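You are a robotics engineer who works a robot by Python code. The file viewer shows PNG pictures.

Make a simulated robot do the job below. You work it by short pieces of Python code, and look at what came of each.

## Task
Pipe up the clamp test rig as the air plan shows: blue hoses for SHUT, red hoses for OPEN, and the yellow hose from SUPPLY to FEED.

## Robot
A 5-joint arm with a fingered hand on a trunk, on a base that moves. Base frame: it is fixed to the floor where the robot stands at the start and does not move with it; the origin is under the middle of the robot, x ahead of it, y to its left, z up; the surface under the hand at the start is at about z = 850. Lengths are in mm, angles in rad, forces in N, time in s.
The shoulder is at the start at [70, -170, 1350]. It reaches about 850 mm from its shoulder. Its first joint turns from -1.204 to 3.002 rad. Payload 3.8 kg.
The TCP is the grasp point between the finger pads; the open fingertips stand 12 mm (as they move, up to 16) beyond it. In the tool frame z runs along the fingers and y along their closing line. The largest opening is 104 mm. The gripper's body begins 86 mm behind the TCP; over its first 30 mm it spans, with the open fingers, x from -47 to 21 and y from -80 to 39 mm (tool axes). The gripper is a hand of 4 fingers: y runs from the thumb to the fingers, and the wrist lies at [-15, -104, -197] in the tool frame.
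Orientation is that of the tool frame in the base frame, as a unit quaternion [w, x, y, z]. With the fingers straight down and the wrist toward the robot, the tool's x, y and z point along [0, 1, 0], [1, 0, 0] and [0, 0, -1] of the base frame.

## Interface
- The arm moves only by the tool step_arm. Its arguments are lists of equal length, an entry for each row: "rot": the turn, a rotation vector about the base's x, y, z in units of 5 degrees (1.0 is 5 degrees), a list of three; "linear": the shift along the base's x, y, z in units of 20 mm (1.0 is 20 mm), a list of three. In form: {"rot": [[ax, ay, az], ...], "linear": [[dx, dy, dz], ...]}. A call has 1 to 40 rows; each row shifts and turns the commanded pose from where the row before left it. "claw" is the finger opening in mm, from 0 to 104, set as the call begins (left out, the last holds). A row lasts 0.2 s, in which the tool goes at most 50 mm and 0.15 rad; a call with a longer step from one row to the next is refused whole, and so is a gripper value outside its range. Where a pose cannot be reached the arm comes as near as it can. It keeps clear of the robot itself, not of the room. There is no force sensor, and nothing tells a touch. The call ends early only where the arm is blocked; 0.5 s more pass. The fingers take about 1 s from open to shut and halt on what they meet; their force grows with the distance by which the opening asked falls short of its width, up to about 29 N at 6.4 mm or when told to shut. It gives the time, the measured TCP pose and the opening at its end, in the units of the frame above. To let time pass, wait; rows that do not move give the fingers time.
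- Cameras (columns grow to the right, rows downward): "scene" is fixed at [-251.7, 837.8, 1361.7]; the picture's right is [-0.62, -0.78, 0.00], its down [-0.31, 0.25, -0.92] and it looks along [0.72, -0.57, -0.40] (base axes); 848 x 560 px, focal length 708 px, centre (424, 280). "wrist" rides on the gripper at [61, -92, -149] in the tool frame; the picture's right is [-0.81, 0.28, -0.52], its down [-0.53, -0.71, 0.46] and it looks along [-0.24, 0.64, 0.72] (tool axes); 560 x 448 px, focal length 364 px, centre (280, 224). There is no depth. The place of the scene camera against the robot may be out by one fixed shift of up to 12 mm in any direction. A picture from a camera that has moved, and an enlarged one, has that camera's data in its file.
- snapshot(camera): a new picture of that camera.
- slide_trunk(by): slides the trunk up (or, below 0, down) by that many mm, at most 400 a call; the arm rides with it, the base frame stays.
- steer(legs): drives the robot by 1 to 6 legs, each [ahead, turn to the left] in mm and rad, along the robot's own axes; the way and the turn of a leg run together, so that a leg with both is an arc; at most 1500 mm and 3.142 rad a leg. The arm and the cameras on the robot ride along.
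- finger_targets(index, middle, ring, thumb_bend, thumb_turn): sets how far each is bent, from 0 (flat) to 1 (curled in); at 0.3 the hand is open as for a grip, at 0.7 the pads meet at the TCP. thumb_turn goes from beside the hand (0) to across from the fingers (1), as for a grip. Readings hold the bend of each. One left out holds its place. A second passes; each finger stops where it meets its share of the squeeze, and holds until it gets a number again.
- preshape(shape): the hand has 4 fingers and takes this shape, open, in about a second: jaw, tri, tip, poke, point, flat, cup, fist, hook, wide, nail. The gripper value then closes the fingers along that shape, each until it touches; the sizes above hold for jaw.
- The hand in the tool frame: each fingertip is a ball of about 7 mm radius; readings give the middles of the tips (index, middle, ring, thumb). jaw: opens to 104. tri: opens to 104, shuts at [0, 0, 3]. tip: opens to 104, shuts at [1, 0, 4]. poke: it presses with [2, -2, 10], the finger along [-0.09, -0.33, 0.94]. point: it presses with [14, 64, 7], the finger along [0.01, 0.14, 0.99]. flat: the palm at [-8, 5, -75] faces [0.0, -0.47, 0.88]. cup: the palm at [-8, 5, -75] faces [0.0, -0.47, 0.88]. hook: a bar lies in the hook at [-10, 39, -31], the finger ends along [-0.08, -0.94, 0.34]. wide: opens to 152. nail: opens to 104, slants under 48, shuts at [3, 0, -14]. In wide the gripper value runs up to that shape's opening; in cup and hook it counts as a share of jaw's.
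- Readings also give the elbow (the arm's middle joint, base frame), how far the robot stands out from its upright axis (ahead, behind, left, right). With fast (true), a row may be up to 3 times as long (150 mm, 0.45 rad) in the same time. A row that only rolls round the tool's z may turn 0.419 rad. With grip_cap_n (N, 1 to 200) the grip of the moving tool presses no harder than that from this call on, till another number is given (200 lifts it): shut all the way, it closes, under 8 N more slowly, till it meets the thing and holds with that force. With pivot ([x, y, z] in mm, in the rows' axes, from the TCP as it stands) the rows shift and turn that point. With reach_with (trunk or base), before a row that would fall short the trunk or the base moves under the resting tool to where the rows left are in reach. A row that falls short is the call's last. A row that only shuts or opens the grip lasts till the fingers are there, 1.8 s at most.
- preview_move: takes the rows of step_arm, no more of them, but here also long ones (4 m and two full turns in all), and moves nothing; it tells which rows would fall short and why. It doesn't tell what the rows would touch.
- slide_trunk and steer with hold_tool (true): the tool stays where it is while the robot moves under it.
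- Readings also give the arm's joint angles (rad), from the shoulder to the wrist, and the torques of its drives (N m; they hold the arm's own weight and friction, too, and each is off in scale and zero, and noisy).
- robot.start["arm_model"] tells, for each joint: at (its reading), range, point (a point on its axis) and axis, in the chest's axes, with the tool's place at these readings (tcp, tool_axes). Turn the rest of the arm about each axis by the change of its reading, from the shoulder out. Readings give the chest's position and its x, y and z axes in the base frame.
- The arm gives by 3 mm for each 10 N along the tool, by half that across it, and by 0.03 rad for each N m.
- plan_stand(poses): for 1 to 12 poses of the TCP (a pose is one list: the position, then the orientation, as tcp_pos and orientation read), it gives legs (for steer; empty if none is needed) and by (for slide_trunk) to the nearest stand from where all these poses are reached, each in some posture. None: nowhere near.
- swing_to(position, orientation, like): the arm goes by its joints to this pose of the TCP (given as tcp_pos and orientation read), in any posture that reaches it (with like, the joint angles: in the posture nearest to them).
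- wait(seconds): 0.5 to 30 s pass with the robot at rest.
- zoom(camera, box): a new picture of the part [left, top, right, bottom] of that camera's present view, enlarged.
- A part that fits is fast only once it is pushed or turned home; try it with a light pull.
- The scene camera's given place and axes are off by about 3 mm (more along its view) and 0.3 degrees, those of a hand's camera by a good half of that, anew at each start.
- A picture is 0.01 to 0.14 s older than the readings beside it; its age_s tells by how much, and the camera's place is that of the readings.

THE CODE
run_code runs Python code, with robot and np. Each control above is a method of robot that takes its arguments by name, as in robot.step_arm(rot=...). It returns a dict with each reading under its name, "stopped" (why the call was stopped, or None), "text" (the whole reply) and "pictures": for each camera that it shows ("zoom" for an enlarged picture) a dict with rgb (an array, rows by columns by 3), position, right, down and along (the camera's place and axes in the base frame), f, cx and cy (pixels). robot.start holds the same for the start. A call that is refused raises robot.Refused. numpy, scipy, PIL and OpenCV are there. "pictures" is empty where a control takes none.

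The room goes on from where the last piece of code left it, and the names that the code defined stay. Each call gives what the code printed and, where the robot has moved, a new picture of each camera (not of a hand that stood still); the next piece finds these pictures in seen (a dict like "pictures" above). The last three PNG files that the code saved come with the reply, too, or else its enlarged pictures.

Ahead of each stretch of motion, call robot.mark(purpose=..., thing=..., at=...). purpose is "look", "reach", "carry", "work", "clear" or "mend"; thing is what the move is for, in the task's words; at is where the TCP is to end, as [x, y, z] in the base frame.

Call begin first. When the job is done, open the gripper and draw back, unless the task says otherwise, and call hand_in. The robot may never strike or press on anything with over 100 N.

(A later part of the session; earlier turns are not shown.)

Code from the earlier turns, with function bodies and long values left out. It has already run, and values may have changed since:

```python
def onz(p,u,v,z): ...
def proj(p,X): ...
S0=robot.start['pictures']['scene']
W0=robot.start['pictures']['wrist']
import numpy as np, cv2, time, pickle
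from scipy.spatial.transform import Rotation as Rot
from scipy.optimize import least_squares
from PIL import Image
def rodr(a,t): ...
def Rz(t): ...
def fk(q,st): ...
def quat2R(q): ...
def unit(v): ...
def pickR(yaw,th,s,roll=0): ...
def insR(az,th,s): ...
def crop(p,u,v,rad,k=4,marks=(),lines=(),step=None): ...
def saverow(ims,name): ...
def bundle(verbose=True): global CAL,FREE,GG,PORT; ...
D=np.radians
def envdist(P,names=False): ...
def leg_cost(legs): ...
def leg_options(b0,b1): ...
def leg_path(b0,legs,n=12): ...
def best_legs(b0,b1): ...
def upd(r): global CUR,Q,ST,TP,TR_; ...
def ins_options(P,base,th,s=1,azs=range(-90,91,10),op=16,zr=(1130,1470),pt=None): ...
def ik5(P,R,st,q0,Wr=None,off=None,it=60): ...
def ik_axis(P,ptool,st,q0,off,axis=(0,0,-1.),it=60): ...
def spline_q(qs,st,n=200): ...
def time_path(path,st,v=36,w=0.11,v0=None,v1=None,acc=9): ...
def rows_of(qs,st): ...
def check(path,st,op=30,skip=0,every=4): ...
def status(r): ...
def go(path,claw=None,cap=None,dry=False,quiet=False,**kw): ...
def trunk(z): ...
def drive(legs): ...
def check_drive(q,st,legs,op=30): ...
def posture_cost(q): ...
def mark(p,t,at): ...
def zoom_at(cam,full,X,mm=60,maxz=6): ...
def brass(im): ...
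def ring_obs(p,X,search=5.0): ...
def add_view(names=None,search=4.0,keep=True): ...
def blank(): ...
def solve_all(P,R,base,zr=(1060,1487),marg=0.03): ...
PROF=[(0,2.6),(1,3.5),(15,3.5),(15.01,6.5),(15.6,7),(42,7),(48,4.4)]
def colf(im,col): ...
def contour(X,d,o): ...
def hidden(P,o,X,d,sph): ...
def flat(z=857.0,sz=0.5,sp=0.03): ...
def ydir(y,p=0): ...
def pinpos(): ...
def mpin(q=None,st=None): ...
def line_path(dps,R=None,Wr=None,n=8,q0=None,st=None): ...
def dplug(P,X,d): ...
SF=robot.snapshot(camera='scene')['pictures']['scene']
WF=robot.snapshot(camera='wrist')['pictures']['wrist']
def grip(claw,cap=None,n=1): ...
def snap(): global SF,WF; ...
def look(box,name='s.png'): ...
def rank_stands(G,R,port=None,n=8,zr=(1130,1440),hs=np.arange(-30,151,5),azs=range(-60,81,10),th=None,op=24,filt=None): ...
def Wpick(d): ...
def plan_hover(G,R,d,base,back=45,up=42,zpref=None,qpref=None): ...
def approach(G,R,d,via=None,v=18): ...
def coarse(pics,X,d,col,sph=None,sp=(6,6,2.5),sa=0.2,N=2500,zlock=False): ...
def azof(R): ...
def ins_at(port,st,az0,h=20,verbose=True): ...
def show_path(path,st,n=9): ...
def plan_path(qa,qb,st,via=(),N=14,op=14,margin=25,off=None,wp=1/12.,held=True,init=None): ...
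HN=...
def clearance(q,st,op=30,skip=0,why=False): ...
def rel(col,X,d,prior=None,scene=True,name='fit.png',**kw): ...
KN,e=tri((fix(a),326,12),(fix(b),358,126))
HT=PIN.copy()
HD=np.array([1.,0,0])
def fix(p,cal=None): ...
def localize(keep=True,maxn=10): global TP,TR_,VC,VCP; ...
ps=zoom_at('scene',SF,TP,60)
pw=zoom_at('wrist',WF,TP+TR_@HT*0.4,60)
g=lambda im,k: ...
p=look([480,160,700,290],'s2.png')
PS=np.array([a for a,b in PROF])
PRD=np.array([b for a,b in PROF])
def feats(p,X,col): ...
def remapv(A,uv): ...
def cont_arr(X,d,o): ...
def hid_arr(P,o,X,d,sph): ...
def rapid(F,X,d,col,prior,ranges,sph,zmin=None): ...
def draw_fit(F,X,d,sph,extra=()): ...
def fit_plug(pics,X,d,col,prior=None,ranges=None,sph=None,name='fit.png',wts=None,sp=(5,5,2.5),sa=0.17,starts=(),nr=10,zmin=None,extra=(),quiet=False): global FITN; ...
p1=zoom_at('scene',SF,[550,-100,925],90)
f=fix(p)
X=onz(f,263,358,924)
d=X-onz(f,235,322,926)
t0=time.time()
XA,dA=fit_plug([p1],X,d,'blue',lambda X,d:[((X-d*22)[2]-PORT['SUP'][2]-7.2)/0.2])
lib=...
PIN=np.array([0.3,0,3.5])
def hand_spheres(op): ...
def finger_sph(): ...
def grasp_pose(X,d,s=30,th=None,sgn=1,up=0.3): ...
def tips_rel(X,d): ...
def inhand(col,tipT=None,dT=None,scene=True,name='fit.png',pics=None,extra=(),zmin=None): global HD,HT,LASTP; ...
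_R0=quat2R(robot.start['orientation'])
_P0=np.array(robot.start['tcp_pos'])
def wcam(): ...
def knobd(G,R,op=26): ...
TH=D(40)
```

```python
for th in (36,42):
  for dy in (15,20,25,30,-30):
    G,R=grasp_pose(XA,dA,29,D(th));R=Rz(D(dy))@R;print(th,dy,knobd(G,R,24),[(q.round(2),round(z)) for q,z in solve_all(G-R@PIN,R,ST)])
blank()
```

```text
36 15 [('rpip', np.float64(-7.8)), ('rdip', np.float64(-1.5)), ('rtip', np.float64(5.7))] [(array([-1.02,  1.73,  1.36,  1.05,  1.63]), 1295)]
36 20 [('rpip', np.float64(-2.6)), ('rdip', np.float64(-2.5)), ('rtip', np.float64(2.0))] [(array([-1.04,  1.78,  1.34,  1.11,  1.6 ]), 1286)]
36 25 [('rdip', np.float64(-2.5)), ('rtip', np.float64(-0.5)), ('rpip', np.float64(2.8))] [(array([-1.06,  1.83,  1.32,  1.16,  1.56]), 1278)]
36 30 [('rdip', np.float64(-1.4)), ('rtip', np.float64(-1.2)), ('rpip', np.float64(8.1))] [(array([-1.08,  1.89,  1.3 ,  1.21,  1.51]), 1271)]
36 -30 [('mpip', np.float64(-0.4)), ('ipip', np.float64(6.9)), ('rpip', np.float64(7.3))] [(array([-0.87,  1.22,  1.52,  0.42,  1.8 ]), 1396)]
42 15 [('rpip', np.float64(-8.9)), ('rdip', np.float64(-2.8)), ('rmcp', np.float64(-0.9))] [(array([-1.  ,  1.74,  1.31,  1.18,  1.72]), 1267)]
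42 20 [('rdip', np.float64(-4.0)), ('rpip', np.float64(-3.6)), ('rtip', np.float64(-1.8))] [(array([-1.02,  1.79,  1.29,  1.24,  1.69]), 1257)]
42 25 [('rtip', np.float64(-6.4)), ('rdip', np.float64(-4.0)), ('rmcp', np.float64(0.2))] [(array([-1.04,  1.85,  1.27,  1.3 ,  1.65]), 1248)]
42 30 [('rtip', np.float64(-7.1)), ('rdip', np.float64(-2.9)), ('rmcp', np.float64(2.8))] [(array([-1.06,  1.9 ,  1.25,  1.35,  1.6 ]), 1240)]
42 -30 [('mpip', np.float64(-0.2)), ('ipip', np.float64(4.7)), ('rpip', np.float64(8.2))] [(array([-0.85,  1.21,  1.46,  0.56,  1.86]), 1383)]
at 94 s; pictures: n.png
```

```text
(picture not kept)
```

```python
G=XA-dA*29;G[2]=PORT['SUP'][2]+7.9
R1=pickR(D(104),D(40),1);sol=solve_all(G-R1@PIN,R1,ST);print(sol,knobd(G,R1,17))
q1,z1=sol[0];st=np.r_[ST[:3],z1];q=q1.copy();sw=[]
for th in np.arange(40,5,-3.):
    def r_(x):
        t,Rr,_,_=fk(x[:5],st);return np.r_[(t+Rr@PIN-G)/100,Rot.from_matrix(pickR(x[5],D(th),1)@Rr.T).as_rotvec()]
    s=least_squares(r_,np.r_[q,sw[-1][1] if sw else D(104)]);q=s.x[:5];sw.append((q,s.x[5],th))
    print(th,round(np.degrees(s.x[5])),q.round(2),round(s.cost,6),knobd(G,fk(q,st)[1],17)[:2])
blank()
```

```text
[(array([-0.81,  1.08,  1.5 ,  0.34,  1.82]), np.float64(1420.1860961234715))] [('mpip', np.float64(7.4)), ('ipip', np.float64(9.6)), ('rpip', np.float64(19.0))]
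40.0 104 [-0.81  1.08  1.5   0.34  1.82] 0.0 [('mpip', np.float64(7.4)), ('ipip', np.float64(9.6))]
37.0 106 [-0.83  1.11  1.54  0.29  1.8 ] 0.0 [('mpip', np.float64(5.8)), ('ipip', np.float64(9.8))]
34.0 107 [-0.85  1.13  1.57  0.24  1.77] 0.0 [('mpip', np.float64(4.5)), ('ipip', np.float64(10.3))]
31.0 109 [-0.86  1.16  1.6   0.19  1.75] 0.0 [('mpip', np.float64(3.7)), ('ipip', np.float64(11.0))]
28.0 110 [-0.88  1.19  1.63  0.14  1.72] 0.0 [('mpip', np.float64(3.3)), ('rpip', np.float64(9.8))]
25.0 112 [-0.89  1.21  1.66  0.09  1.69] 0.0 [('mpip', np.float64(3.5)), ('rpip', np.float64(7.9))]
22.0 113 [-0.9   1.23  1.69  0.04  1.65] 0.0 [('mpip', np.float64(4.1)), ('rpip', np.float64(6.5))]
19.0 115 [-0.91  1.25  1.72 -0.02  1.62] 0.0 [('mpip', np.float64(5.0)), ('rpip', np.float64(5.9))]
16.0 116 [-0.91  1.26  1.75 -0.07  1.58] 0.0 [('rpip', np.float64(6.0)), ('mpip', np.float64(6.2))]
13.0 117 [-0.92  1.27  1.78 -0.14  1.55] 0.0 [('rpip', np.float64(6.8)), ('mpip', np.float64(7.6))]
10.0 117 [-0.92  1.27  1.82 -0.22  1.52] 0.0 [('rpip', np.float64(8.3)), ('mpip', np.float64(9.1))]
7.0 114 [-0.9   1.25  1.87 -0.35  1.5 ] 0.0 [('mpip', np.float64(10.3)), ('rpip', np.float64(11.0))]
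at 94 s; pictures: n.png
```

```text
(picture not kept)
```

```python
G=XA-dA*30;G[2]=PORT['SUP'][2]+7.9
dg=ydir(110);R=pickR(D(110),D(40),1);print(knobd(G,R,30))
qh,zg,qg=plan_hover(G,R,dg,ST,40,45);st=np.r_[ST[:3],zg]
HT=PIN.copy();HD=np.array([1.,0,0])
print('open clearance now',clearance(Q,ST,104,0,True))
path=plan_path(Q,qh,st,op=60,held=False,margin=22);cl=check(path,st,50)
if cl[0]>8:
    mark('mend','blue hose',G)
    trunk(zg);upd(robot.preshape(shape='tip'))
    path=plan_path(Q,qh,ST,op=60,held=False,margin=22);go(path,claw=31,w=0.13)
    localize();pw=zoom_at('wrist',WF,G+dA*8,110)
    XA,dA=fit_plug([pw,p1],XA,dA,'blue',None,sph=finger_sph());print(CUR['fingertips'])
```

```text
[('mpip', np.float64(2.4)), ('ipip', np.float64(5.1)), ('rpip', np.float64(12.6))]
grasp q [-0.84  1.16  1.49  0.42  1.83] z 1403 (9.9, 'mpip', 'knob') hover [-0.87  1.29  1.28  0.81  1.96] 0.1 [-5. -5. -7.] (29.3, 'idip', 'knob', 'self', 247, 'ua')
open clearance now (37.4, 'ttip', 'SUPb', 'self', 256, 'ua')
path: min clear (20.5, 'itip', 'knob') at 1.0 self 247 z 971.0 1016.0 len 72.0
t 94.9 stopped None tcp [553.6, -76.9, 1015.1] op 0.0 st [52.2, 62.5, 0.649, 1401.0] q [-0.86, 1.44, 1.4, 1.08, 0.71] model-meas [-0.3, -1.3, -1.1] 0.17
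t 100.1 stopped None tcp [563.1, -131.6, 970.4] op 31.3 st [51.7, 62.7, 0.649, 1401.0] q [-0.86, 1.29, 1.28, 0.81, 1.96] model-meas [0.6, -0.3, -0.4] 0.22
   joints allow a turn about the tool's z of : [0.0, 0.0]
   rows 16 end err [-0.6, 0.3, -0.1] [0.11, 0.1, 0.03]
loc ['SUP', 'FEED', 'C3O', 'V4S', 'V4O', 'V3S', 'V3O', 'C2O', 'V2S', 'V2O'] shift [-0.5, 1.2, -0.0] cost 10.7
fit n [50, 52] err 0.11 tip [524.7, -76.2, 923.3] yaw 145.8 pitch -0.4
[[0.3, 22.3, 3.9], [-9.0, -4.9, -46.8], [-24.9, -6.8, -55.0], [0.1, -23.6, 2.9]]
at 100 s; pictures: scene, wrist, n.png, fit.png
```

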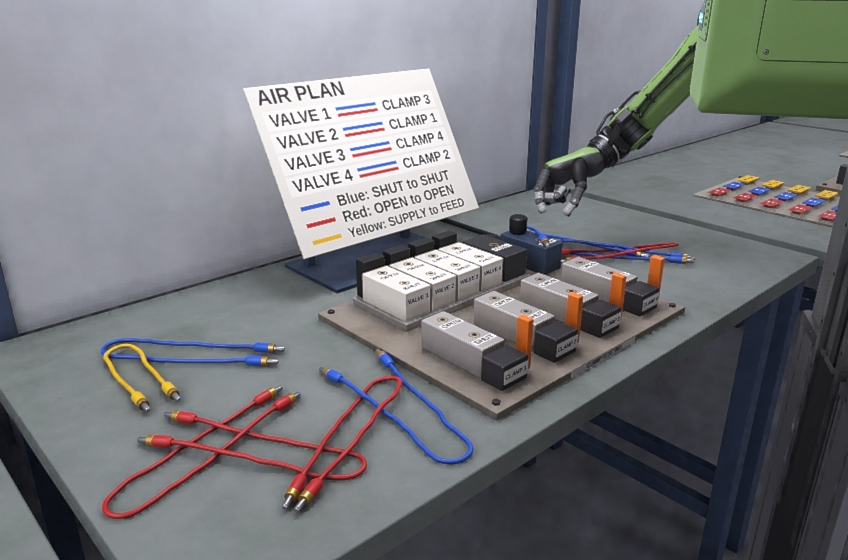

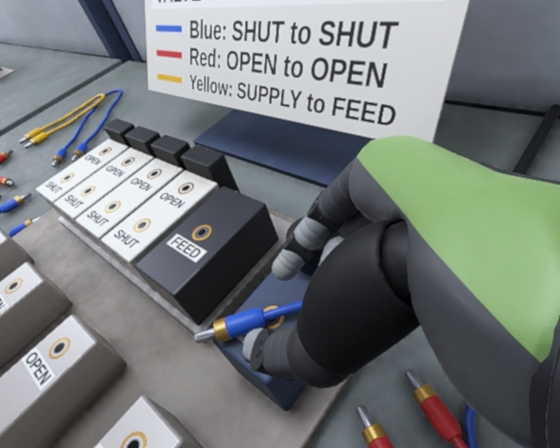

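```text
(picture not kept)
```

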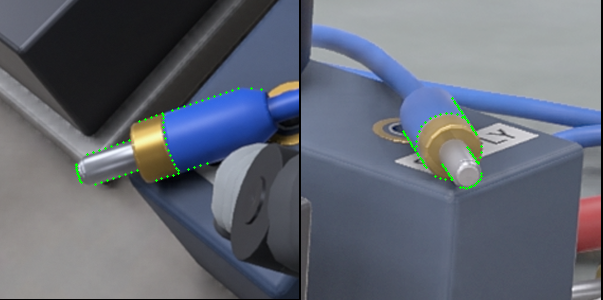

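```python
G=XA-dA*30;G[2]=924.2
dp=G-pinpos();approach(G,R,dg,via=[dp-dg*5+[0,0,20]])
localize();XA,dA=rel('blue',XA,dA)
```

```text
approach end 0.0 roll/pitch/yaw err [-0.   0.5 -0.2]
path: min clear (6.9, 'mpip', 'knob') at 0.8 self 236 z 926.0 970.0 len 61.0
t 102.1 stopped None tcp [550.7, -97.5, 927.3] op 31.3 st [51.7, 63.0, 0.649, 1400.4] q [-0.84, 1.17, 1.48, 0.45, 1.85] model-meas [1.1, -0.1, -0.8] 0.2
   joints allow a turn about the tool's z of : [0.0, 0.0]
   rows 9 end err [0.4, -2.1, 0.6] [0.31, 0.19, 0.15]
loc ['FEED', 'C3O', 'V4S', 'V4O', 'V3S', 'V3O', 'V2S', 'V2O', 'V1O'] shift [-0.9, 0.2, 0.6] cost 0.7
fit n [59, 47] err 0.09 tip [524.7, -76.2, 923.2] yaw 145.8 pitch -0.8
tips s/side/up {'i': [43.5, 16.4, 1.3], 't': [17.3, -21.3, 2.5]} axis in tool [ 0.6  -0.59  0.54]
at 102 s; pictures: scene, wrist, n.png, fit.png
```

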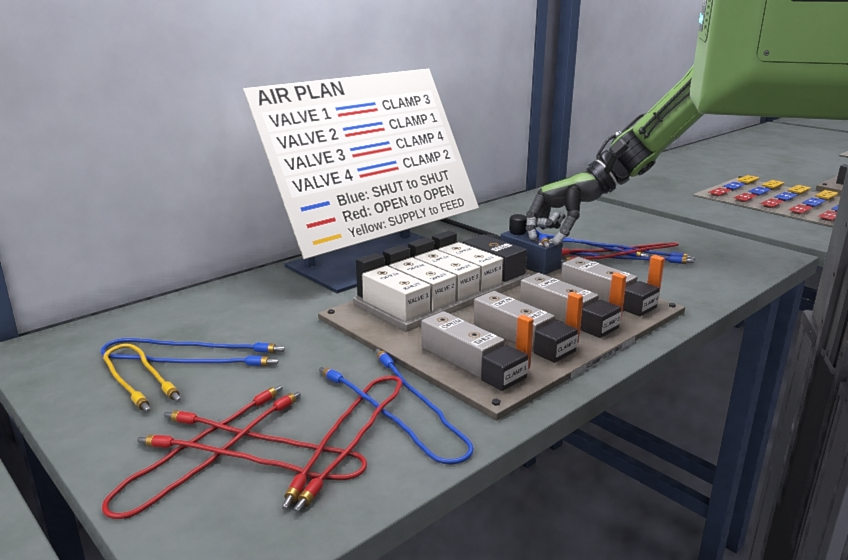

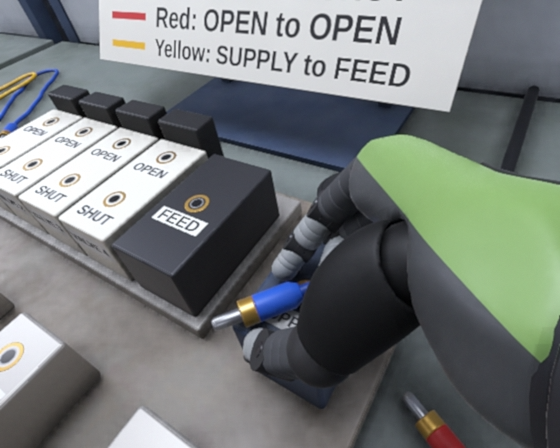

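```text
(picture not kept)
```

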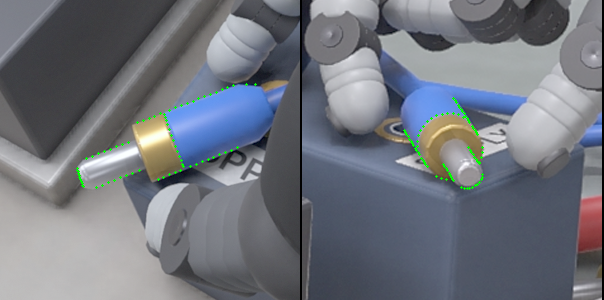

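```python
lib = r'''
def nudge(v,n=1,claw=None,cap=None,hold=0):
    a=dict(rot=[[0,0,0]]*(n+hold),linear=[(np.array(v,float)/20/n).tolist()]*n+[[0,0,0]]*hold)
    if claw is not None:a['claw']=float(claw)
    if cap is not None:a['grip_cap_n']=float(cap)
    r=upd(robot.step_arm(**a))
    if r['stopped']: print('STOPPED',r['stopped'])
    return r
'''
open('lib27.py','w').write(lib); exec(lib)
nudge([0,0,-1.5])
grip(0,cap=7)
r=upd(robot.wait(seconds=1.0));print(r['fingertips'])
d0=TR_.T@ydir(128)
X,d=inhand('blue',PIN+d0*30,d0)
```

```text
grip 13.9 [0.7, 11.6, 3.9] [0.6, -20.9, 2.4] tcp [553.2, -95.6, 927.9] None
[[2.3, 7.7, 4.3], [-9.0, -2.8, -55.8], [-25.4, -6.0, -63.7], [-0.1, -16.7, 2.4]]
fit n [40, 46] err 0.12 tip [527.8, -73.5, 925.0] yaw 128.4 pitch 3.0
t 105.4 in hand: tip [22.5, -14.6, 21.1] theta 37.3 side -18.9 op 9.6 tips s/y/deep {'i': [32.0, 12.6, -1.1], 't': [27.0, -11.4, -1.2]}
at 105 s; pictures: scene, wrist, fit.png
```

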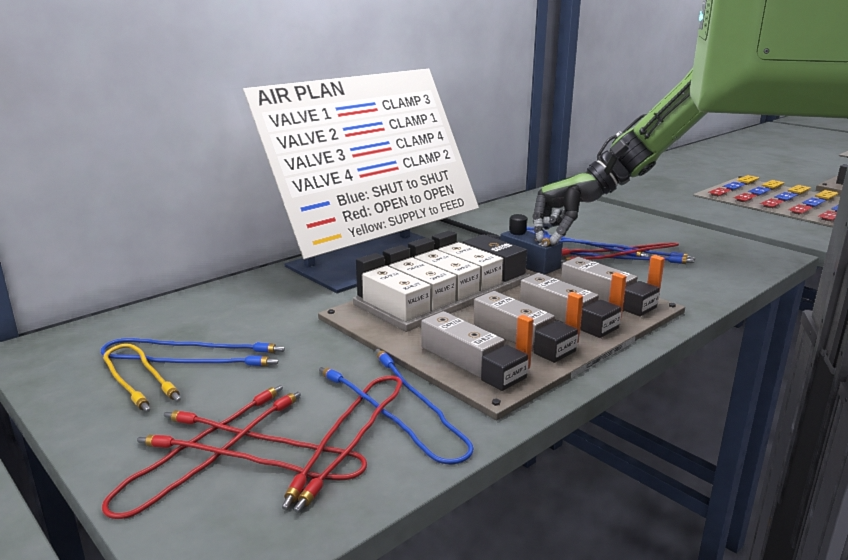

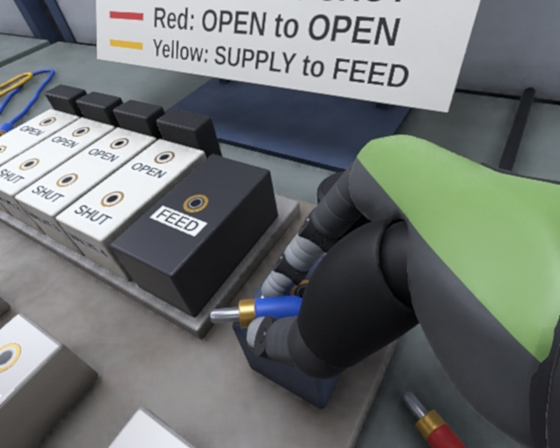

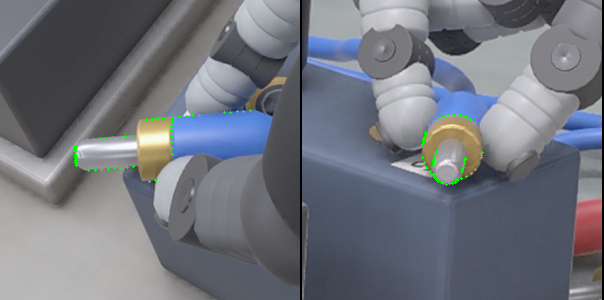

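```python
nudge([0,0,-1.5],hold=8)
X,d=inhand('blue');print(CUR['fingertips'],TP)
```

```text
fit n [40, 42] err 0.11 tip [527.7, -73.6, 924.6] yaw 128.2 pitch 2.5
t 107.4 in hand: tip [22.3, -14.6, 21.3] theta 37.8 side -18.7 op 9.6 tips s/y/deep {'i': [32.0, 12.7, -1.1], 't': [27.0, -11.4, -1.2]}
[[2.3, 7.7, 4.3], [-9.2, -2.1, -58.0], [-24.2, -5.7, -65.1], [-0.1, -16.7, 2.4]] [551.7 -97.7 926.3]
at 108 s; pictures: scene, wrist, fit.png
```

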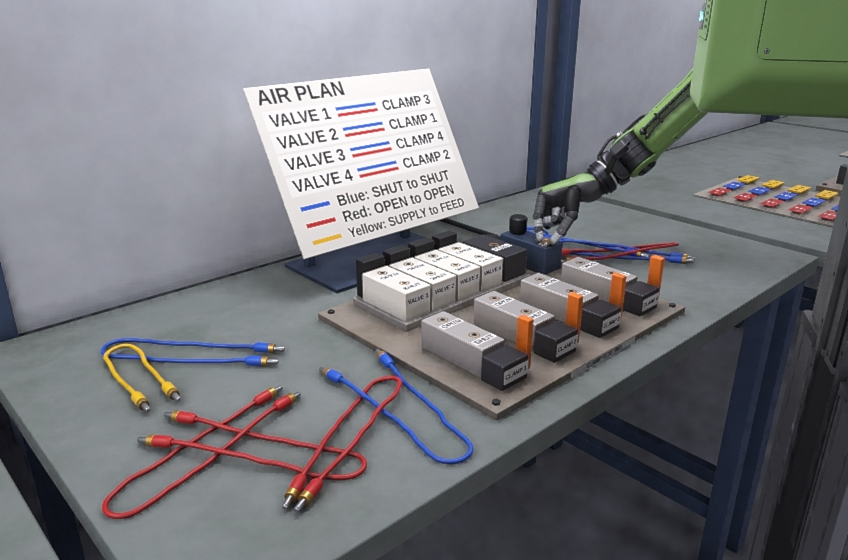

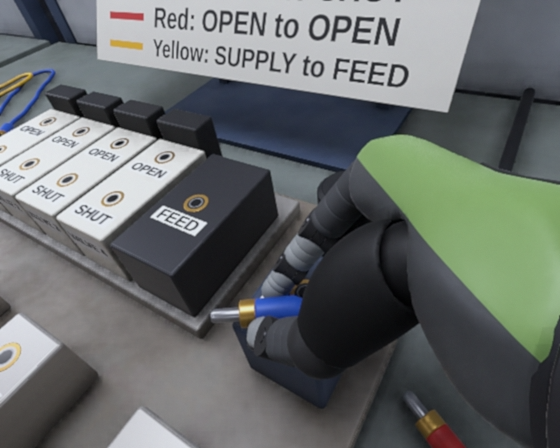

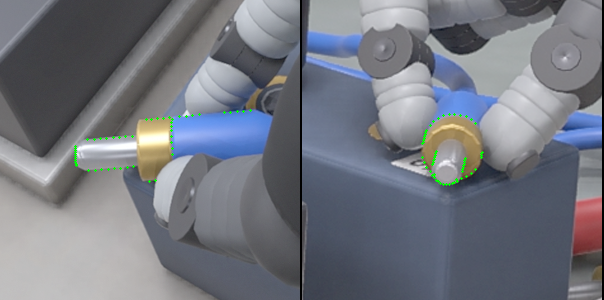

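```python
nudge([0,0,9],n=2)
rec=[]
for i in range(4):
    c=TP+TR_@(HT-HD*12);pics=[zoom_at('wrist',wcam(),c,85),zoom_at('scene',S0,c,90)];rec.append((dict(CUR),pics))
    if i<3: upd(robot.wait(seconds=1.0))
ims=[]
for r,pics in rec:
    upd(r);inhand('blue',pics=pics);ims.append(np.array(Image.open('fit.png')))
Image.fromarray(np.vstack([ims[0],ims[-1]])).save('fit.png')
```

```text
fit n [42, 49] err 0.1 tip [527.9, -73.1, 925.6] yaw 127.4 pitch 3.2
t 108.9 in hand: tip [22.4, -13.4, 22.0] theta 37.1 side -17.5 op 7.5 tips s/y/deep {'i': [32.7, 12.4, -1.3], 't': [26.4, -13.6, -1.5]}
fit n [41, 46] err 0.11 tip [528.5, -73.0, 925.9] yaw 126.8 pitch 3.0
t 109.9 in hand: tip [22.4, -13.1, 21.8] theta 37.3 side -16.9 op 8.8 tips s/y/deep {'i': [32.2, 12.2, -0.9], 't': [26.4, -13.6, -1.1]}
fit n [41, 49] err 0.1 tip [528.5, -72.9, 925.9] yaw 126.7 pitch 3.0
t 112.5 in hand: tip [22.5, -12.9, 21.8] theta 37.4 side -16.8 op 8.8 tips s/y/deep {'i': [32.1, 12.1, -0.8], 't': [26.4, -13.7, -1.0]}
fit n [38, 46] err 0.11 tip [528.5, -72.9, 925.9] yaw 126.7 pitch 3.2
t 113.5 in hand: tip [22.5, -12.9, 21.7] theta 37.2 side -16.8 op 8.8 tips s/y/deep {'i': [32.1, 12.1, -0.8], 't': [26.4, -13.7, -1.1]}
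at 114 s; pictures: scene, wrist, fit.png
```

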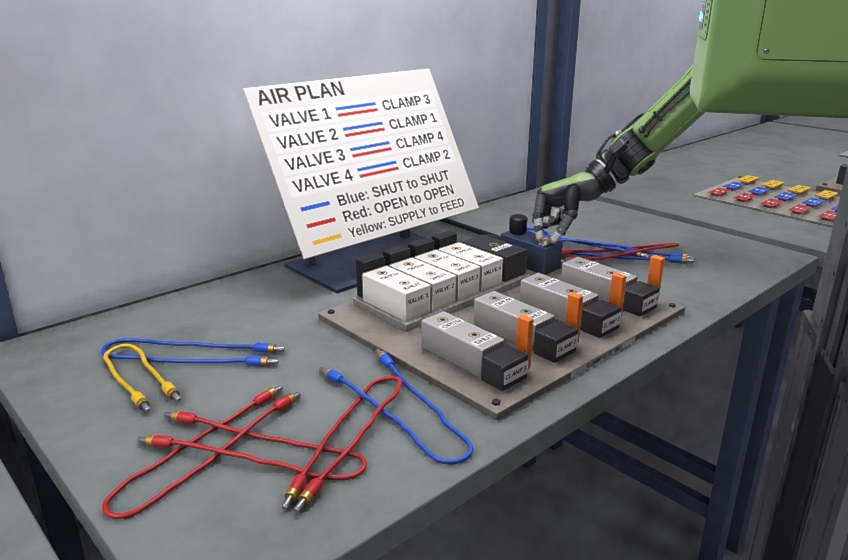

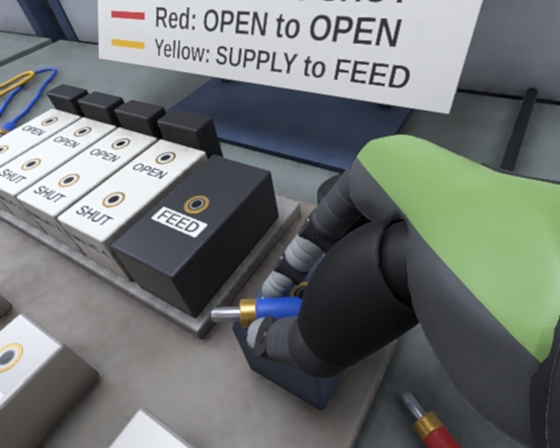

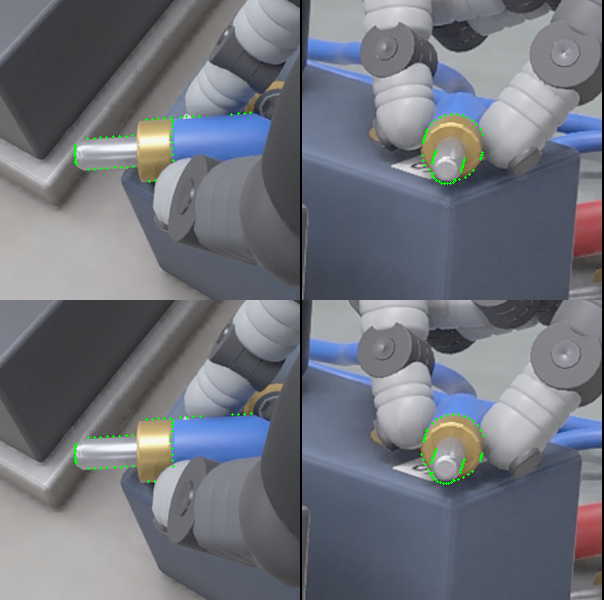

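```python
trunk(ST[3]+12)
rec=[]
for i in range(3):
    c=TP+TR_@(HT-HD*12);pics=[zoom_at('wrist',wcam(),c,85),zoom_at('scene',S0,c,90)];rec.append((dict(CUR),pics))
    if i<2: upd(robot.wait(seconds=1.5))
ims=[]
for r,pics in rec:
    upd(r);inhand('blue',pics=pics);ims.append(np.array(Image.open('fit.png')))
Image.fromarray(np.vstack([ims[0],ims[-1]])).save('fit.png');print(CUR['fingertips'])
```

```text
t 114.5 stopped None tcp [551.6, -96.3, 939.6] op 8.8 st [51.1, 62.5, 0.649, 1414.5] q [-0.84, 1.17, 1.48, 0.44, 1.84] model-meas [-1.2, -0.9, 0.8] 0.11
fit n [44, 52] err 0.07 tip [528.7, -73.4, 939.7] yaw 127.3 pitch 7.3
t 114.5 in hand: tip [22.3, -13.6, 19.1] theta 32.9 side -17.1 op 8.8 tips s/y/deep {'i': [30.7, 13.0, -0.7], 't': [24.9, -12.7, -1.1]}
fit n [45, 53] err 0.07 tip [528.9, -73.1, 939.9] yaw 127.2 pitch 7.7
t 116.0 in hand: tip [22.5, -13.5, 19.2] theta 32.6 side -17.0 op 8.8 tips s/y/deep {'i': [30.9, 13.0, -0.9], 't': [25.1, -12.7, -1.3]}
fit n [44, 50] err 0.07 tip [528.9, -73.1, 940.0] yaw 127.4 pitch 7.9
t 117.5 in hand: tip [22.6, -13.6, 19.0] theta 32.3 side -17.1 op 8.8 tips s/y/deep {'i': [30.9, 13.0, -0.8], 't': [25.0, -12.7, -1.3]}
[[1.3, 7.9, 4.6], [-8.2, -2.7, -54.2], [-25.2, -5.2, -62.0], [-0.1, -18.4, 3.2]]
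at 117 s; pictures: scene, wrist, fit.png
```

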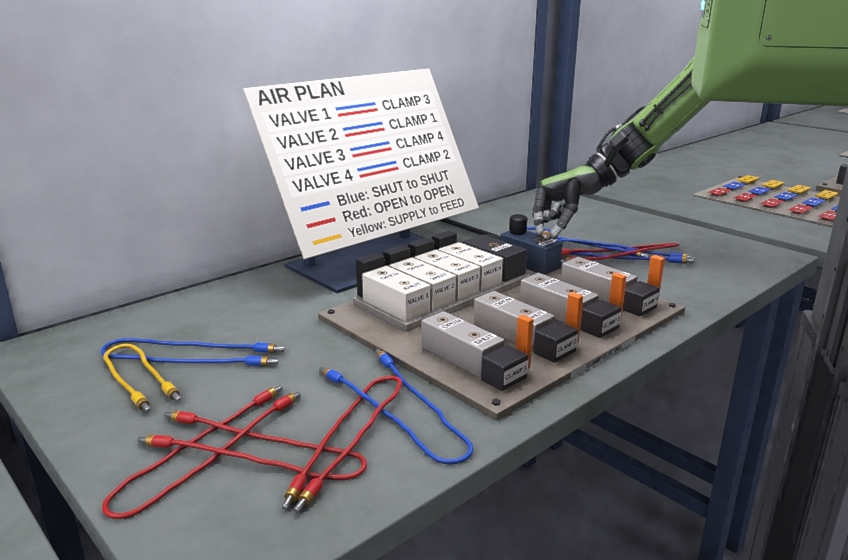

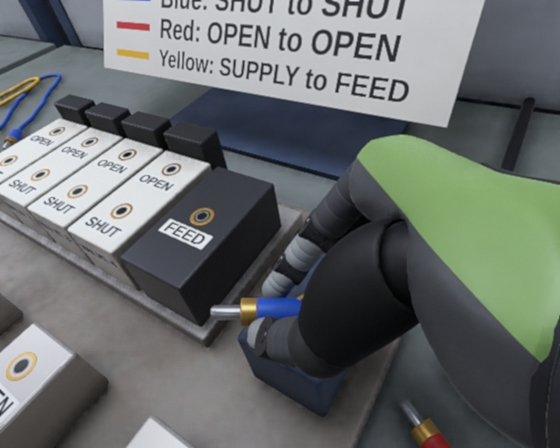

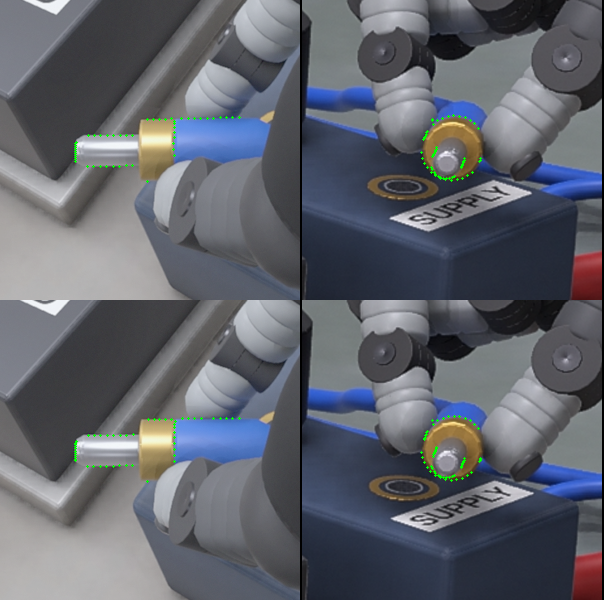

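```python
r=upd(robot.step_arm(rot=[[0,0,0]]*4,linear=[[0,0,0]]*4,claw=0.0,grip_cap_n=20.0));print(r['text'])
inhand('blue')
for z in (1330,1360,1390,1414): ins_at('V4S',np.r_[ST[:3],z],40,20)
```

```text
t: 118.3
tcp_pos: [551.8, -96.2, 939.8]
orientation: [-0.285, 0.538, 0.768, 0.196]
opening: 9.9
shape: tip
bend: [0.69, 1.0, 1.0, 0.62, 1.0]
fingertips: [[0.7, 7.3, 3.7], [-9.5, -3.5, -57.6], [-25.6, -4.0, -65.2], [0.0, -17.4, 3.2]]
joint angles: [-0.843, 1.169, 0.0, 1.484, 0.0, 0.44, 1.845]
joint torques: [-0.89, 11.55, -0.71, 1.33, -0.2, 0.73, 0.08]
elbow: [336.0, -327.6, 1303.3]
joints allow a turn about the tool's z of: [0.0, 0.0]
trunk travel left (down, up): [-867.0, 73.0]
robot x, y, heading: [49.5, 60.1, 0.646]
stands out: [330.0, 272.0, 309.0, 590.0]
chest position: [51.0, 62.7, 1414.5]
chest axes: [[0.7966, 0.6045, 0.0], [-0.6045, 0.7966, 0.0003], [0.0002, -0.0003, 1.0]]
fit n [40, 56] err 0.06 tip [529.6, -73.0, 940.3] yaw 125.7 pitch 8.1
t 118.3 in hand: tip [22.6, -12.9, 18.8] theta 32.2 side -15.5 op 9.9 tips s/y/deep {'i': [31.0, 12.3, -1.1], 't': [25.2, -11.7, -1.1]}
 z 1330 az 51 -> 35 [-0.72  1.28  1.84  0.62 -0.16] seat 0.0 0.0 (12.0, 'tip_', 'V4', 'self', 220, 'ua')
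 z 1360 az 37 -> 22 [-0.7   1.07  1.9   0.38 -0.23] seat 0.0 0.0 (12.0, 'tip_', 'V4', 'self', 181, 'ua')
 z 1390 az 24 -> 15 [-0.66  0.83  1.93  0.18 -0.35] seat 0.0 0.0 (12.0, 'tip_', 'V4', 'self', 148, 'ua')
 z 1414 az 17 -> 11 [-0.62  0.68  1.9   0.11 -0.44] seat 0.0 0.0 (12.0, 'tip_', 'V4', 'self', 130, 'ua')
at 118 s; pictures: scene, wrist, fit.png
```

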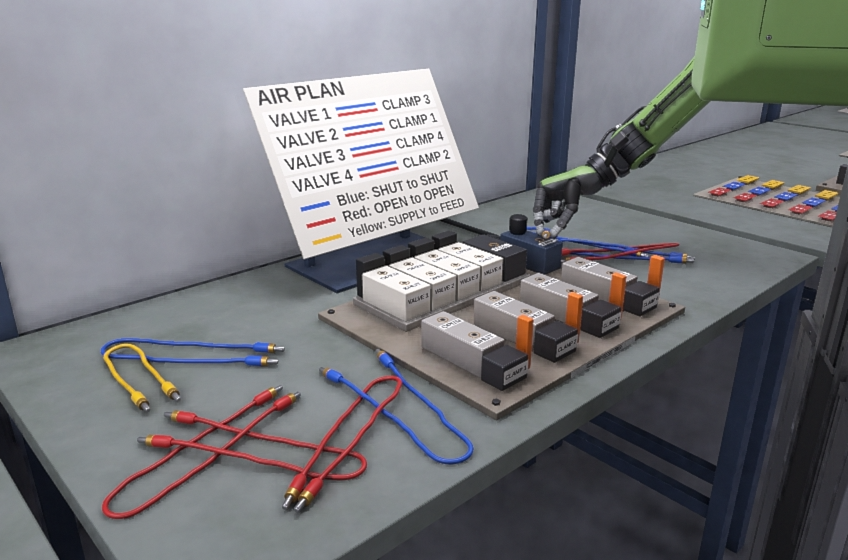

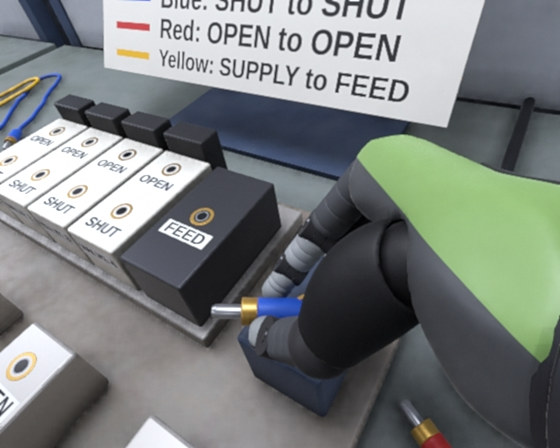

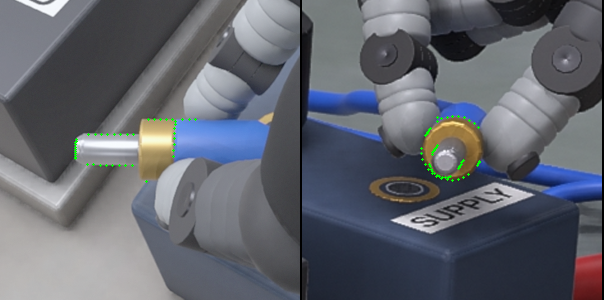

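```python
qi=ins_at('V4S',np.r_[ST[:3],1360],40,10)[0]
path=plan_path(Q,qi,ST,via=[[548,-85,972],[548,-30,1000]]);show_path(path,ST);cl=check(path,ST,14,2)
mark('carry','blue hose',PORT['V4S']+[0,0,15])
lib = r'''
def deep():
    T=np.array(CUR['fingertips']);sd=unit(np.array([0,1.,0])-HD*HD[1]);nn=np.cross(HD,sd)*np.sign(HD[0])
    return float(((T[0]+T[3])/2-HT)@nn)
def theta(): return float(np.degrees(np.arctan2(HD[2],abs(HD[0]))))
'''
open('lib28.py','w').write(lib); exec(lib)
ims=[];k=0
for k1 in (50,100):
    go(path[k:k1+1],v=16,w=0.09,quiet=True);k=k1
    inhand('blue');ims.append(np.array(Image.open('fit.png')));print(CUR['fingertips'][0],CUR['fingertips'][3])
    if deep()<-2.6 or theta()<20: break
Image.fromarray(np.vstack(ims)).save('fit.png')
```

```text
z 1360 az 33 -> 22 [-0.69  0.99  1.92  0.3  -0.27] seat 0.0 0.0 (12.0, 'tip_', 'V4', 'self', 181, 'ua')
  tip [528.0, -74.0, 941.0] yaw 126 pitch 8 az 110 (11.0, 'mpip', 'knob')
  tip [520.0, -77.0, 956.0] yaw 146 pitch -3 az 118 (26.0, 'rpip', 'knob')
  tip [520.0, -79.0, 964.0] yaw 162 pitch -15 az 116 (46.5, 'ttip', 'SUPb')
  tip [523.0, -68.0, 971.0] yaw 175 pitch -27 az 101 (57.8, 'ttip', 'SUPb')
  tip [527.0, -47.0, 976.0] yaw -177 pitch -40 az 81 (60.7, 'ttip', 'FEEDb')
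  tip [534.0, -23.0, 978.0] yaw -172 pitch -53 az 64 (66.2, 'ttip', 'FEEDb')
  tip [542.0, 3.0, 980.0] yaw -172 pitch -66 az 53 (71.4, 'ttip', 'FEEDb')
  tip [551.0, 31.0, 983.0] yaw -176 pitch -79 az 42 (76.5, 'ttip', 'FEEDb')
  tip [559.0, 57.0, 989.0] yaw 126 pitch -90 az 33 (82.9, 'ttip', 'V4')
path: min clear (8.7, 'rpip', 'knob') at 0.02 self 214 z 940.0 1020.0 len 192.0
fit n [2, 12] err 0.1 tip [528.8, -77.9, 983.0] yaw 160.5 pitch 34.0
t 123.0 in hand: tip [22.9, -4.4, -0.5] theta -15.4 side -0.0 op 0.1 tips s/y/deep {'i': [21.2, 6.2, -2.3], 't': [24.9, -5.2, -1.5]}
[1.9, 1.8, 3.0] [-1.5, -9.6, 4.7]
at 124 s; pictures: scene, wrist, fit.png
```

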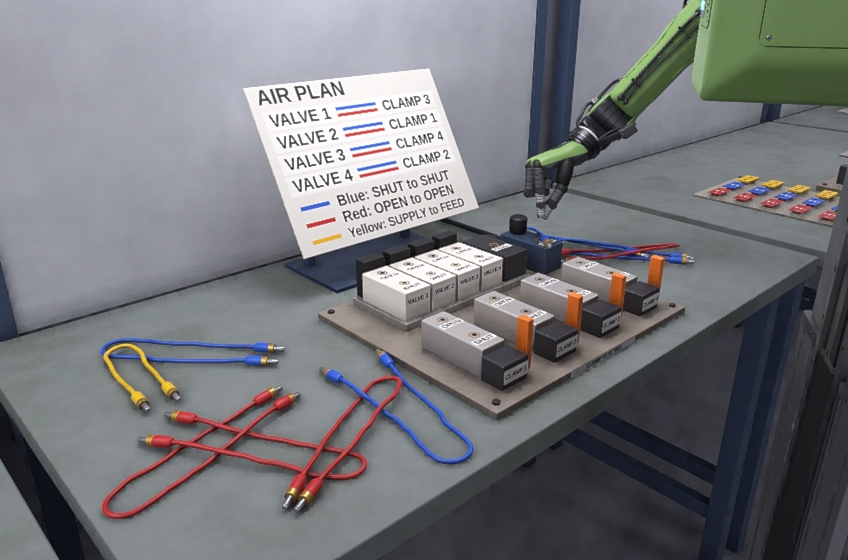

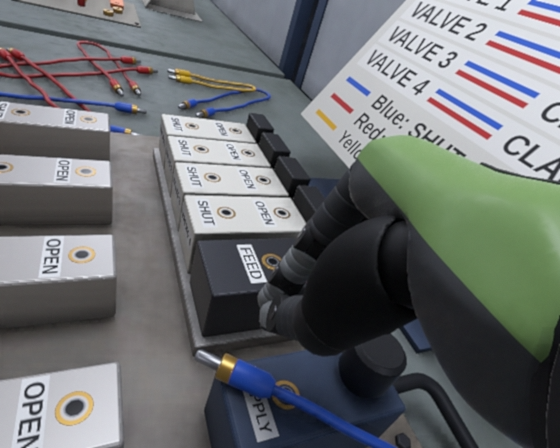

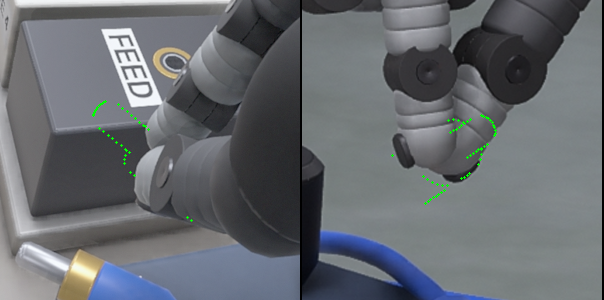

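```python
SH_TIP=hand_spheres
lib = r'''
SHAPE='tri'
def hand_spheres(op):
    h=op/2+7
    if SHAPE=='tri': F=[[8.7,h,3.7,7],[0.3,-h,2.8,7.6],[-9,h,3.6,7],[9,h*0.8+9,-13,9],[10,h*0.45+25,-35,10],[11,33,-58,10],[12,28,-80,12]];M=[[-10,h*0.8+9,-13,9],[-11,h*0.45+25,-35,10]]
    else: F=[[0.5,h,3.9,7],[0.2,-h,3,7.6],[0.3,0,-5,0.1],[3,h*0.8+9,-13,9],[6,h*0.45+25,-35,10],[9,33,-58,10],[12,28,-80,12]];M=[[-10,11,-31,8.5],[-11,35,-37,10]]
    S=F+[[0,-h*0.85-8,-21,10],[2,-h*0.5-25,-45,13],[4,-h*0.3-30,-65,17],[4,-40,-88,19]]+M+[[-26,8,-38,8.5],[-30,33,-42,10],[-25,-6,-55,7.5],[-33,28,-80,14],
       [-30,0,-92,17],[-28,-30,-108,20],[2,0,-97,17],[0,-28,-112,21],[-15,-62,-140,39],[-15,-82,-168,42],[-15,-104,-197,48],[64,-99,-157,21],[45,-100,-165,12]]
    return np.array(S,float)
PIN=np.array([0.0,0,3.3])
def tipsT():
    T=np.array(CUR['fingertips']);return {'i':T[0],'m':T[1],'t':T[3]} if SHAPE=='tri' else {'i':T[0],'t':T[3]}
def midT():
    T=np.array(CUR['fingertips']);return (T[0]+T[1])/4+T[3]/2 if SHAPE=='tri' else (T[0]+T[3])/2
def finger_sph():
    T=np.array(CUR['fingertips']);op=T[0,1]-T[3,1]-14;S=hand_spheres(op);S[0,:3]=T[0];S[1,:3]=T[3]
    if SHAPE=='tri': S[2,:3]=T[1]
    S=np.vstack([S[:24],(S[0]+S[3])/2,(S[1]+S[7])/2,(S[3]+S[4])/2,(S[7]+S[8])/2]+([(S[2]+S[11])/2] if SHAPE=='tri' else []))
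    return S[:,:3]@TR_.T+TP,S[:,3]
def grasp_pose(X,d,s=32,th=None,sgn=1,up=0.3):
    th=TH if th is None else th
    off=9*np.sin(th) if SHAPE=='tri' else 0
    R=rodr(d,-sgn*np.arcsin(off/27.5))@pickR(np.arctan2(d[1],d[0]),th+np.arcsin(d[2]),sgn)
    return X-d*s+[0,0,off/2+up],R
def tips_rel(X,d):
    side=unit(np.cross(d,[0,0,1.]));upv=np.cross(side,d)
    return {n:[round(float(a),1) for a in ((X-t)@d,(t-X)@side,(t-X)@upv)] for n,t in ((n,TP+TR_@t) for n,t in tipsT().items())}
def deep():
    sd=unit(np.array([0,1.,0])-HD*HD[1]);nn=np.cross(HD,sd)*np.sign(HD[0]);return float((midT()-HT)@nn)
def inhand(col,tipT=None,dT=None,scene=True,name='fit.png',pics=None,extra=(),zmin=None):
    global HT,HD,LASTP
    tipT=HT if tipT is None else np.array(tipT,float);dT=HD if dT is None else unit(dT)
    X=TP+TR_@tipT;d=TR_@dT;c=X-d*12
    if pics is None: pics=[zoom_at('wrist',wcam(),c,85)]+([zoom_at('scene',S0,c,90)] if scene else []);pics=[p for p in pics if p is not None]
    LASTP=pics;mid=TP+TR_@midT();yv=TR_[:,1]
    def prior(X,d):
        v=mid-X;v=v-(v@d)*d;return list(v/2.5)+[(v@yv)/1.0,(d@yv)/0.15]
    X,d=fit_plug(pics,X,d,col,prior,None,finger_sph(),name,sp=(2.5,2.5,2.5),sa=0.13,extra=extra,zmin=zmin,quiet=True)
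    HT=TR_.T@(X-TP);HD=TR_.T@d;sd=unit(np.array([0,1.,0])-HD*HD[1]);nn=np.cross(HD,sd)*np.sign(HD[0])
    print('t',CUR['t'],'n',FITN,'tip',X.round(1).tolist(),'yaw/pitch',round(np.degrees(np.arctan2(d[1],d[0]))),round(np.degrees(np.arcsin(d[2])),1),'| theta',round(theta(),1),'side',round(np.degrees(np.arcsin(HD[1])),1),'op',CUR['opening'],'s/y/deep',{n:[round(float(a),1) for a in ((HT-t)@HD,(t-HT)@sd,(t-HT)@nn)] for n,t in tipsT().items()})
    return X,d
'''
open('lib29.py','w').write(lib); exec(lib)
localize();f=fix(WF);X=onz(f,197,353,923.4);d=X-onz(f,275,390,923.4)
pw=zoom_at('wrist',WF,X-unit(d)*24,80);p1=zoom_at('scene',SF,X-unit(d)*24,90)
XA,dA=fit_plug([pw,p1],X,d,'blue',None,sph=finger_sph())
for th in (10,15):
    G,R=grasp_pose(XA,dA,32,D(th));print(th,knobd(G,R,26),[(q.round(2),round(z)) for q,z in solve_all(G-R@PIN,R,ST)])
    for az in range(-20,70,8):
        R=insR(D(az),D(th),1);P=PORT['V4S']+[0,0,17]-R@PIN;S=hand_spheres(12);dd,n=envdist(S[:,:3]@R.T+P,True);dd=dd-S[:,3];i=3+np.argmin(dd[3:]);print('   ',az,HN[i],n[i],round(dd[i]),end=';')
    print()
```

```text
loc ['C4O', 'SUP', 'FEED', 'C3O', 'V4S', 'V4O', 'V3S', 'C2O', 'V3O', 'C2S'] shift [0.2, -0.4, 0.6] cost 0.8
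fit n [67, 57] err 0.09 tip [518.9, -75.4, 923.3] yaw 145.3 pitch -0.5
10 [('rpip', np.float64(9.3)), ('mpip', np.float64(20.4)), ('rdip', np.float64(20.9))] [(array([-0.97,  1.42,  1.68,  0.23,  1.26]), 1402)]
    -20 cam C3 -23;    -12 cam C3 -23;    -4 wrist lever3 -5;    4 cam C4 -4;    12 cam C4 -23;    20 cam C4 -23;    28 cam C4 -22;    36 cam C4 -8;    44 idip V4 2;    52 cam SUPb -16;    60 cam SUPb -12;    68 cam SUPb -12;
15 [('rpip', np.float64(6.2)), ('mpip', np.float64(17.7)), ('rdip', np.float64(18.7))] [(array([-0.97,  1.42,  1.61,  0.37,  1.31]), 1394)]
    -20 cam C3 -8;    -12 cam C3 -8;    -4 idip V4 4;    4 cam C4 0;    12 cam C4 -8;    20 cam C4 -8;    28 cam C4 -8;    36 cam C4 -2;    44 idip V4 4;    52 cam SUPb -13;    60 cam SUPb -9;    68 cam SUPb -9;
at 124 s; pictures: n.png, fit.png
```

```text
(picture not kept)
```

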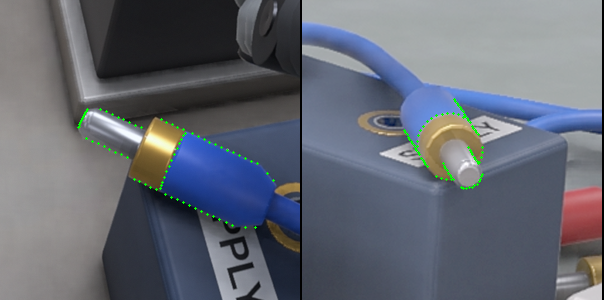

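```python
TH=D(18);G,R=grasp_pose(XA,dA,32);print(knobd(G,R,26))
qg,zg=solve_all(G-R@PIN,R,ST)[0];print(qg,zg,ST)
mark('mend','blue hose',G)
upd(robot.preshape(shape='tri'))
# arm into the grasp posture while the trunk is still high, then straight down by the trunk
dz=max(ST[3]-zg,22);st=np.r_[ST[:3],ST[3]-dz]
q,e,er=ik5(G,R,st,qg,Wpick(dA),PIN);print(e,er,dz)
path=spline_q([Q,q],ST);check(path,ST,40)
```

```text
[('rpip', np.float64(4.4)), ('mpip', np.float64(16.1)), ('rdip', np.float64(17.5))]
[-0.96  1.42  1.58  0.45  1.34] 1387.582797033537 [  50.9    62.7     0.65 1414.4 ]
0.0003179509876009655 [-0.01 -0.02 -0.  ] 26.817202966463128
path: min clear (25.8, 'ttip', 'SUPb') at 1.0 self 253 z 955.0 977.0 len 25.0
at 125 s; pictures: scene, wrist
```

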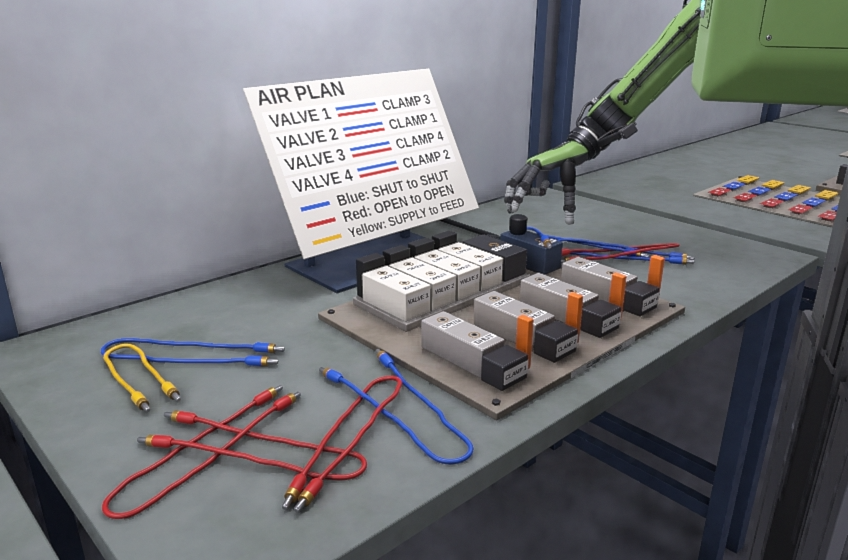

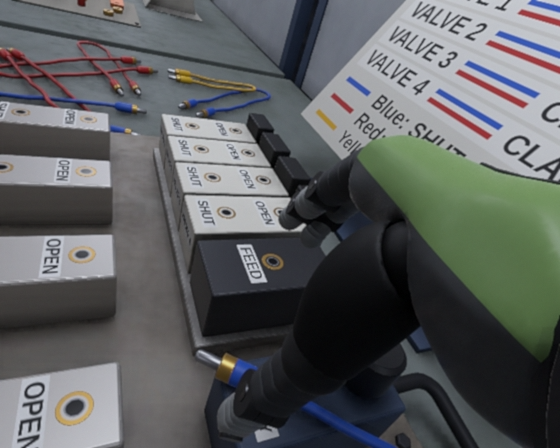

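```python
def fmove(P,R,st=None,Wr=None,q0=None):
    """joints that put the true pinch point at P (the model's offset from the true pose is kept)"""
    st=ST if st is None else st
    Rm=R@TR_.T@fk(Q,ST)[1]
    return ik5(P+(mpin()-pinpos()),Rm,st,Q if q0 is None else q0,Wr,PIN)
localize(keep=False)
q,e,er=fmove(G+[0,0,dz],R,Wr=Wpick(dA),q0=q);print(e,er)
go(spline_q([Q,q],ST),claw=25,cap=200,v=10,w=0.06)
trunk(ST[3]-dz+2.0)
localize();XA,dA=rel('blue',XA,dA)
```

```text
loc ['C4O', 'FEED', 'C3O', 'V4S', 'V3S', 'C2O', 'V3O', 'C2S', 'V2S', 'V2O'] shift [0.2, -0.5, 0.6] cost 0.9
0.007689796098379978 [-0.28 -0.41 -0.11]
t 127.9 stopped None tcp [544.6, -94.3, 954.7] op 25.0 st [50.8, 62.6, 0.649, 1414.3] q [-0.96, 1.43, 1.57, 0.47, 1.35] model-meas [-0.3, -0.6, 1.1] 0.19
   joints allow a turn about the tool's z of : [0.0, 0.0]
   rows 12 end err [-1.3, 0.2, -0.4] [0.33, 0.04, 0.02]
t 128.9 stopped None tcp [545.1, -94.4, 931.0] op 25.0 st [50.6, 63.0, 0.649, 1389.6] q [-0.96, 1.43, 1.57, 0.47, 1.35] model-meas [-1.0, -0.1, 0.1] 0.19
loc ['C4O', 'FEED', 'C3O', 'V4S', 'V4O', 'V3S', 'C2O', 'V3O', 'V2S', 'V2O'] shift [-0.2, -0.4, 0.3] cost 0.3
fit n [42, 47] err 0.12 tip [518.9, -75.5, 923.1] yaw 145.4 pitch -1.5
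tips s/side/up {'i': [23.5, 18.4, 8.0], 'm': [39.8, 18.3, 3.6], 't': [31.5, -20.2, 2.9]} axis in tool [ 0.94 -0.    0.33]
at 129 s; pictures: scene, wrist, n.png, fit.png
```

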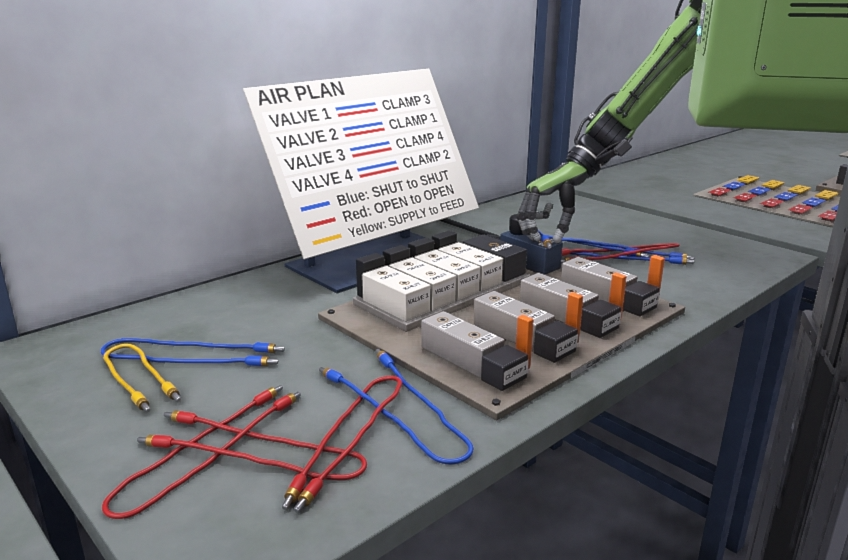

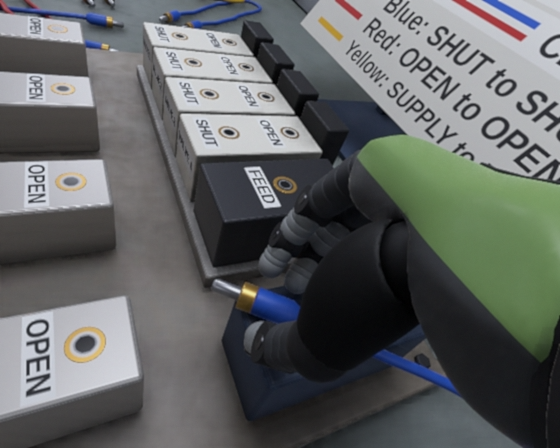

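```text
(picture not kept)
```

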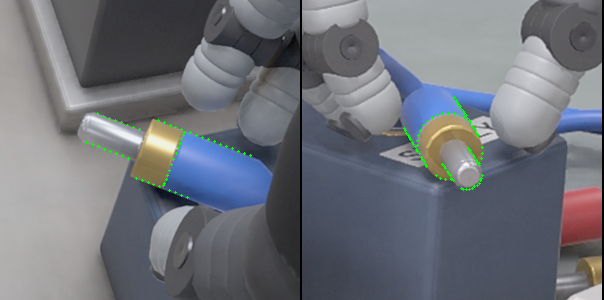

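```python
trunk(ST[3]-3.4)
nudge([0,0,0],claw=0,cap=200,hold=4);print(CUR['opening'],CUR['fingertips'],CUR['bend'])
d0=TR_.T@dA
X,d=inhand('blue',PIN+d0*32,d0)
```

```text
t 129.4 stopped None tcp [545.8, -94.6, 930.2] op 26.9 st [48.8, 63.2, 0.649, 1386.3] q [-0.96, 1.44, 1.57, 0.47, 1.35] model-meas [-1.2, 0.4, -0.8] 0.22
7.8 [[5.0, 7.9, 2.4], [-6.9, 8.6, 2.5], [-24.7, -7.4, -60.4], [1.9, -12.5, 2.4]] [0.7, 0.7, 0.98, 0.65, 1.0]
t 131.3 n [37, 50] tip [520.1, -74.7, 923.3] yaw/pitch 141 0.7 | theta 17.8 side 4.9 op 7.8 s/y/deep {'i': [25.7, 10.4, -6.2], 'm': [36.9, 12.1, -2.5], 't': [30.4, -9.7, -5.3]}
at 131 s; pictures: scene, wrist, fit.png
```

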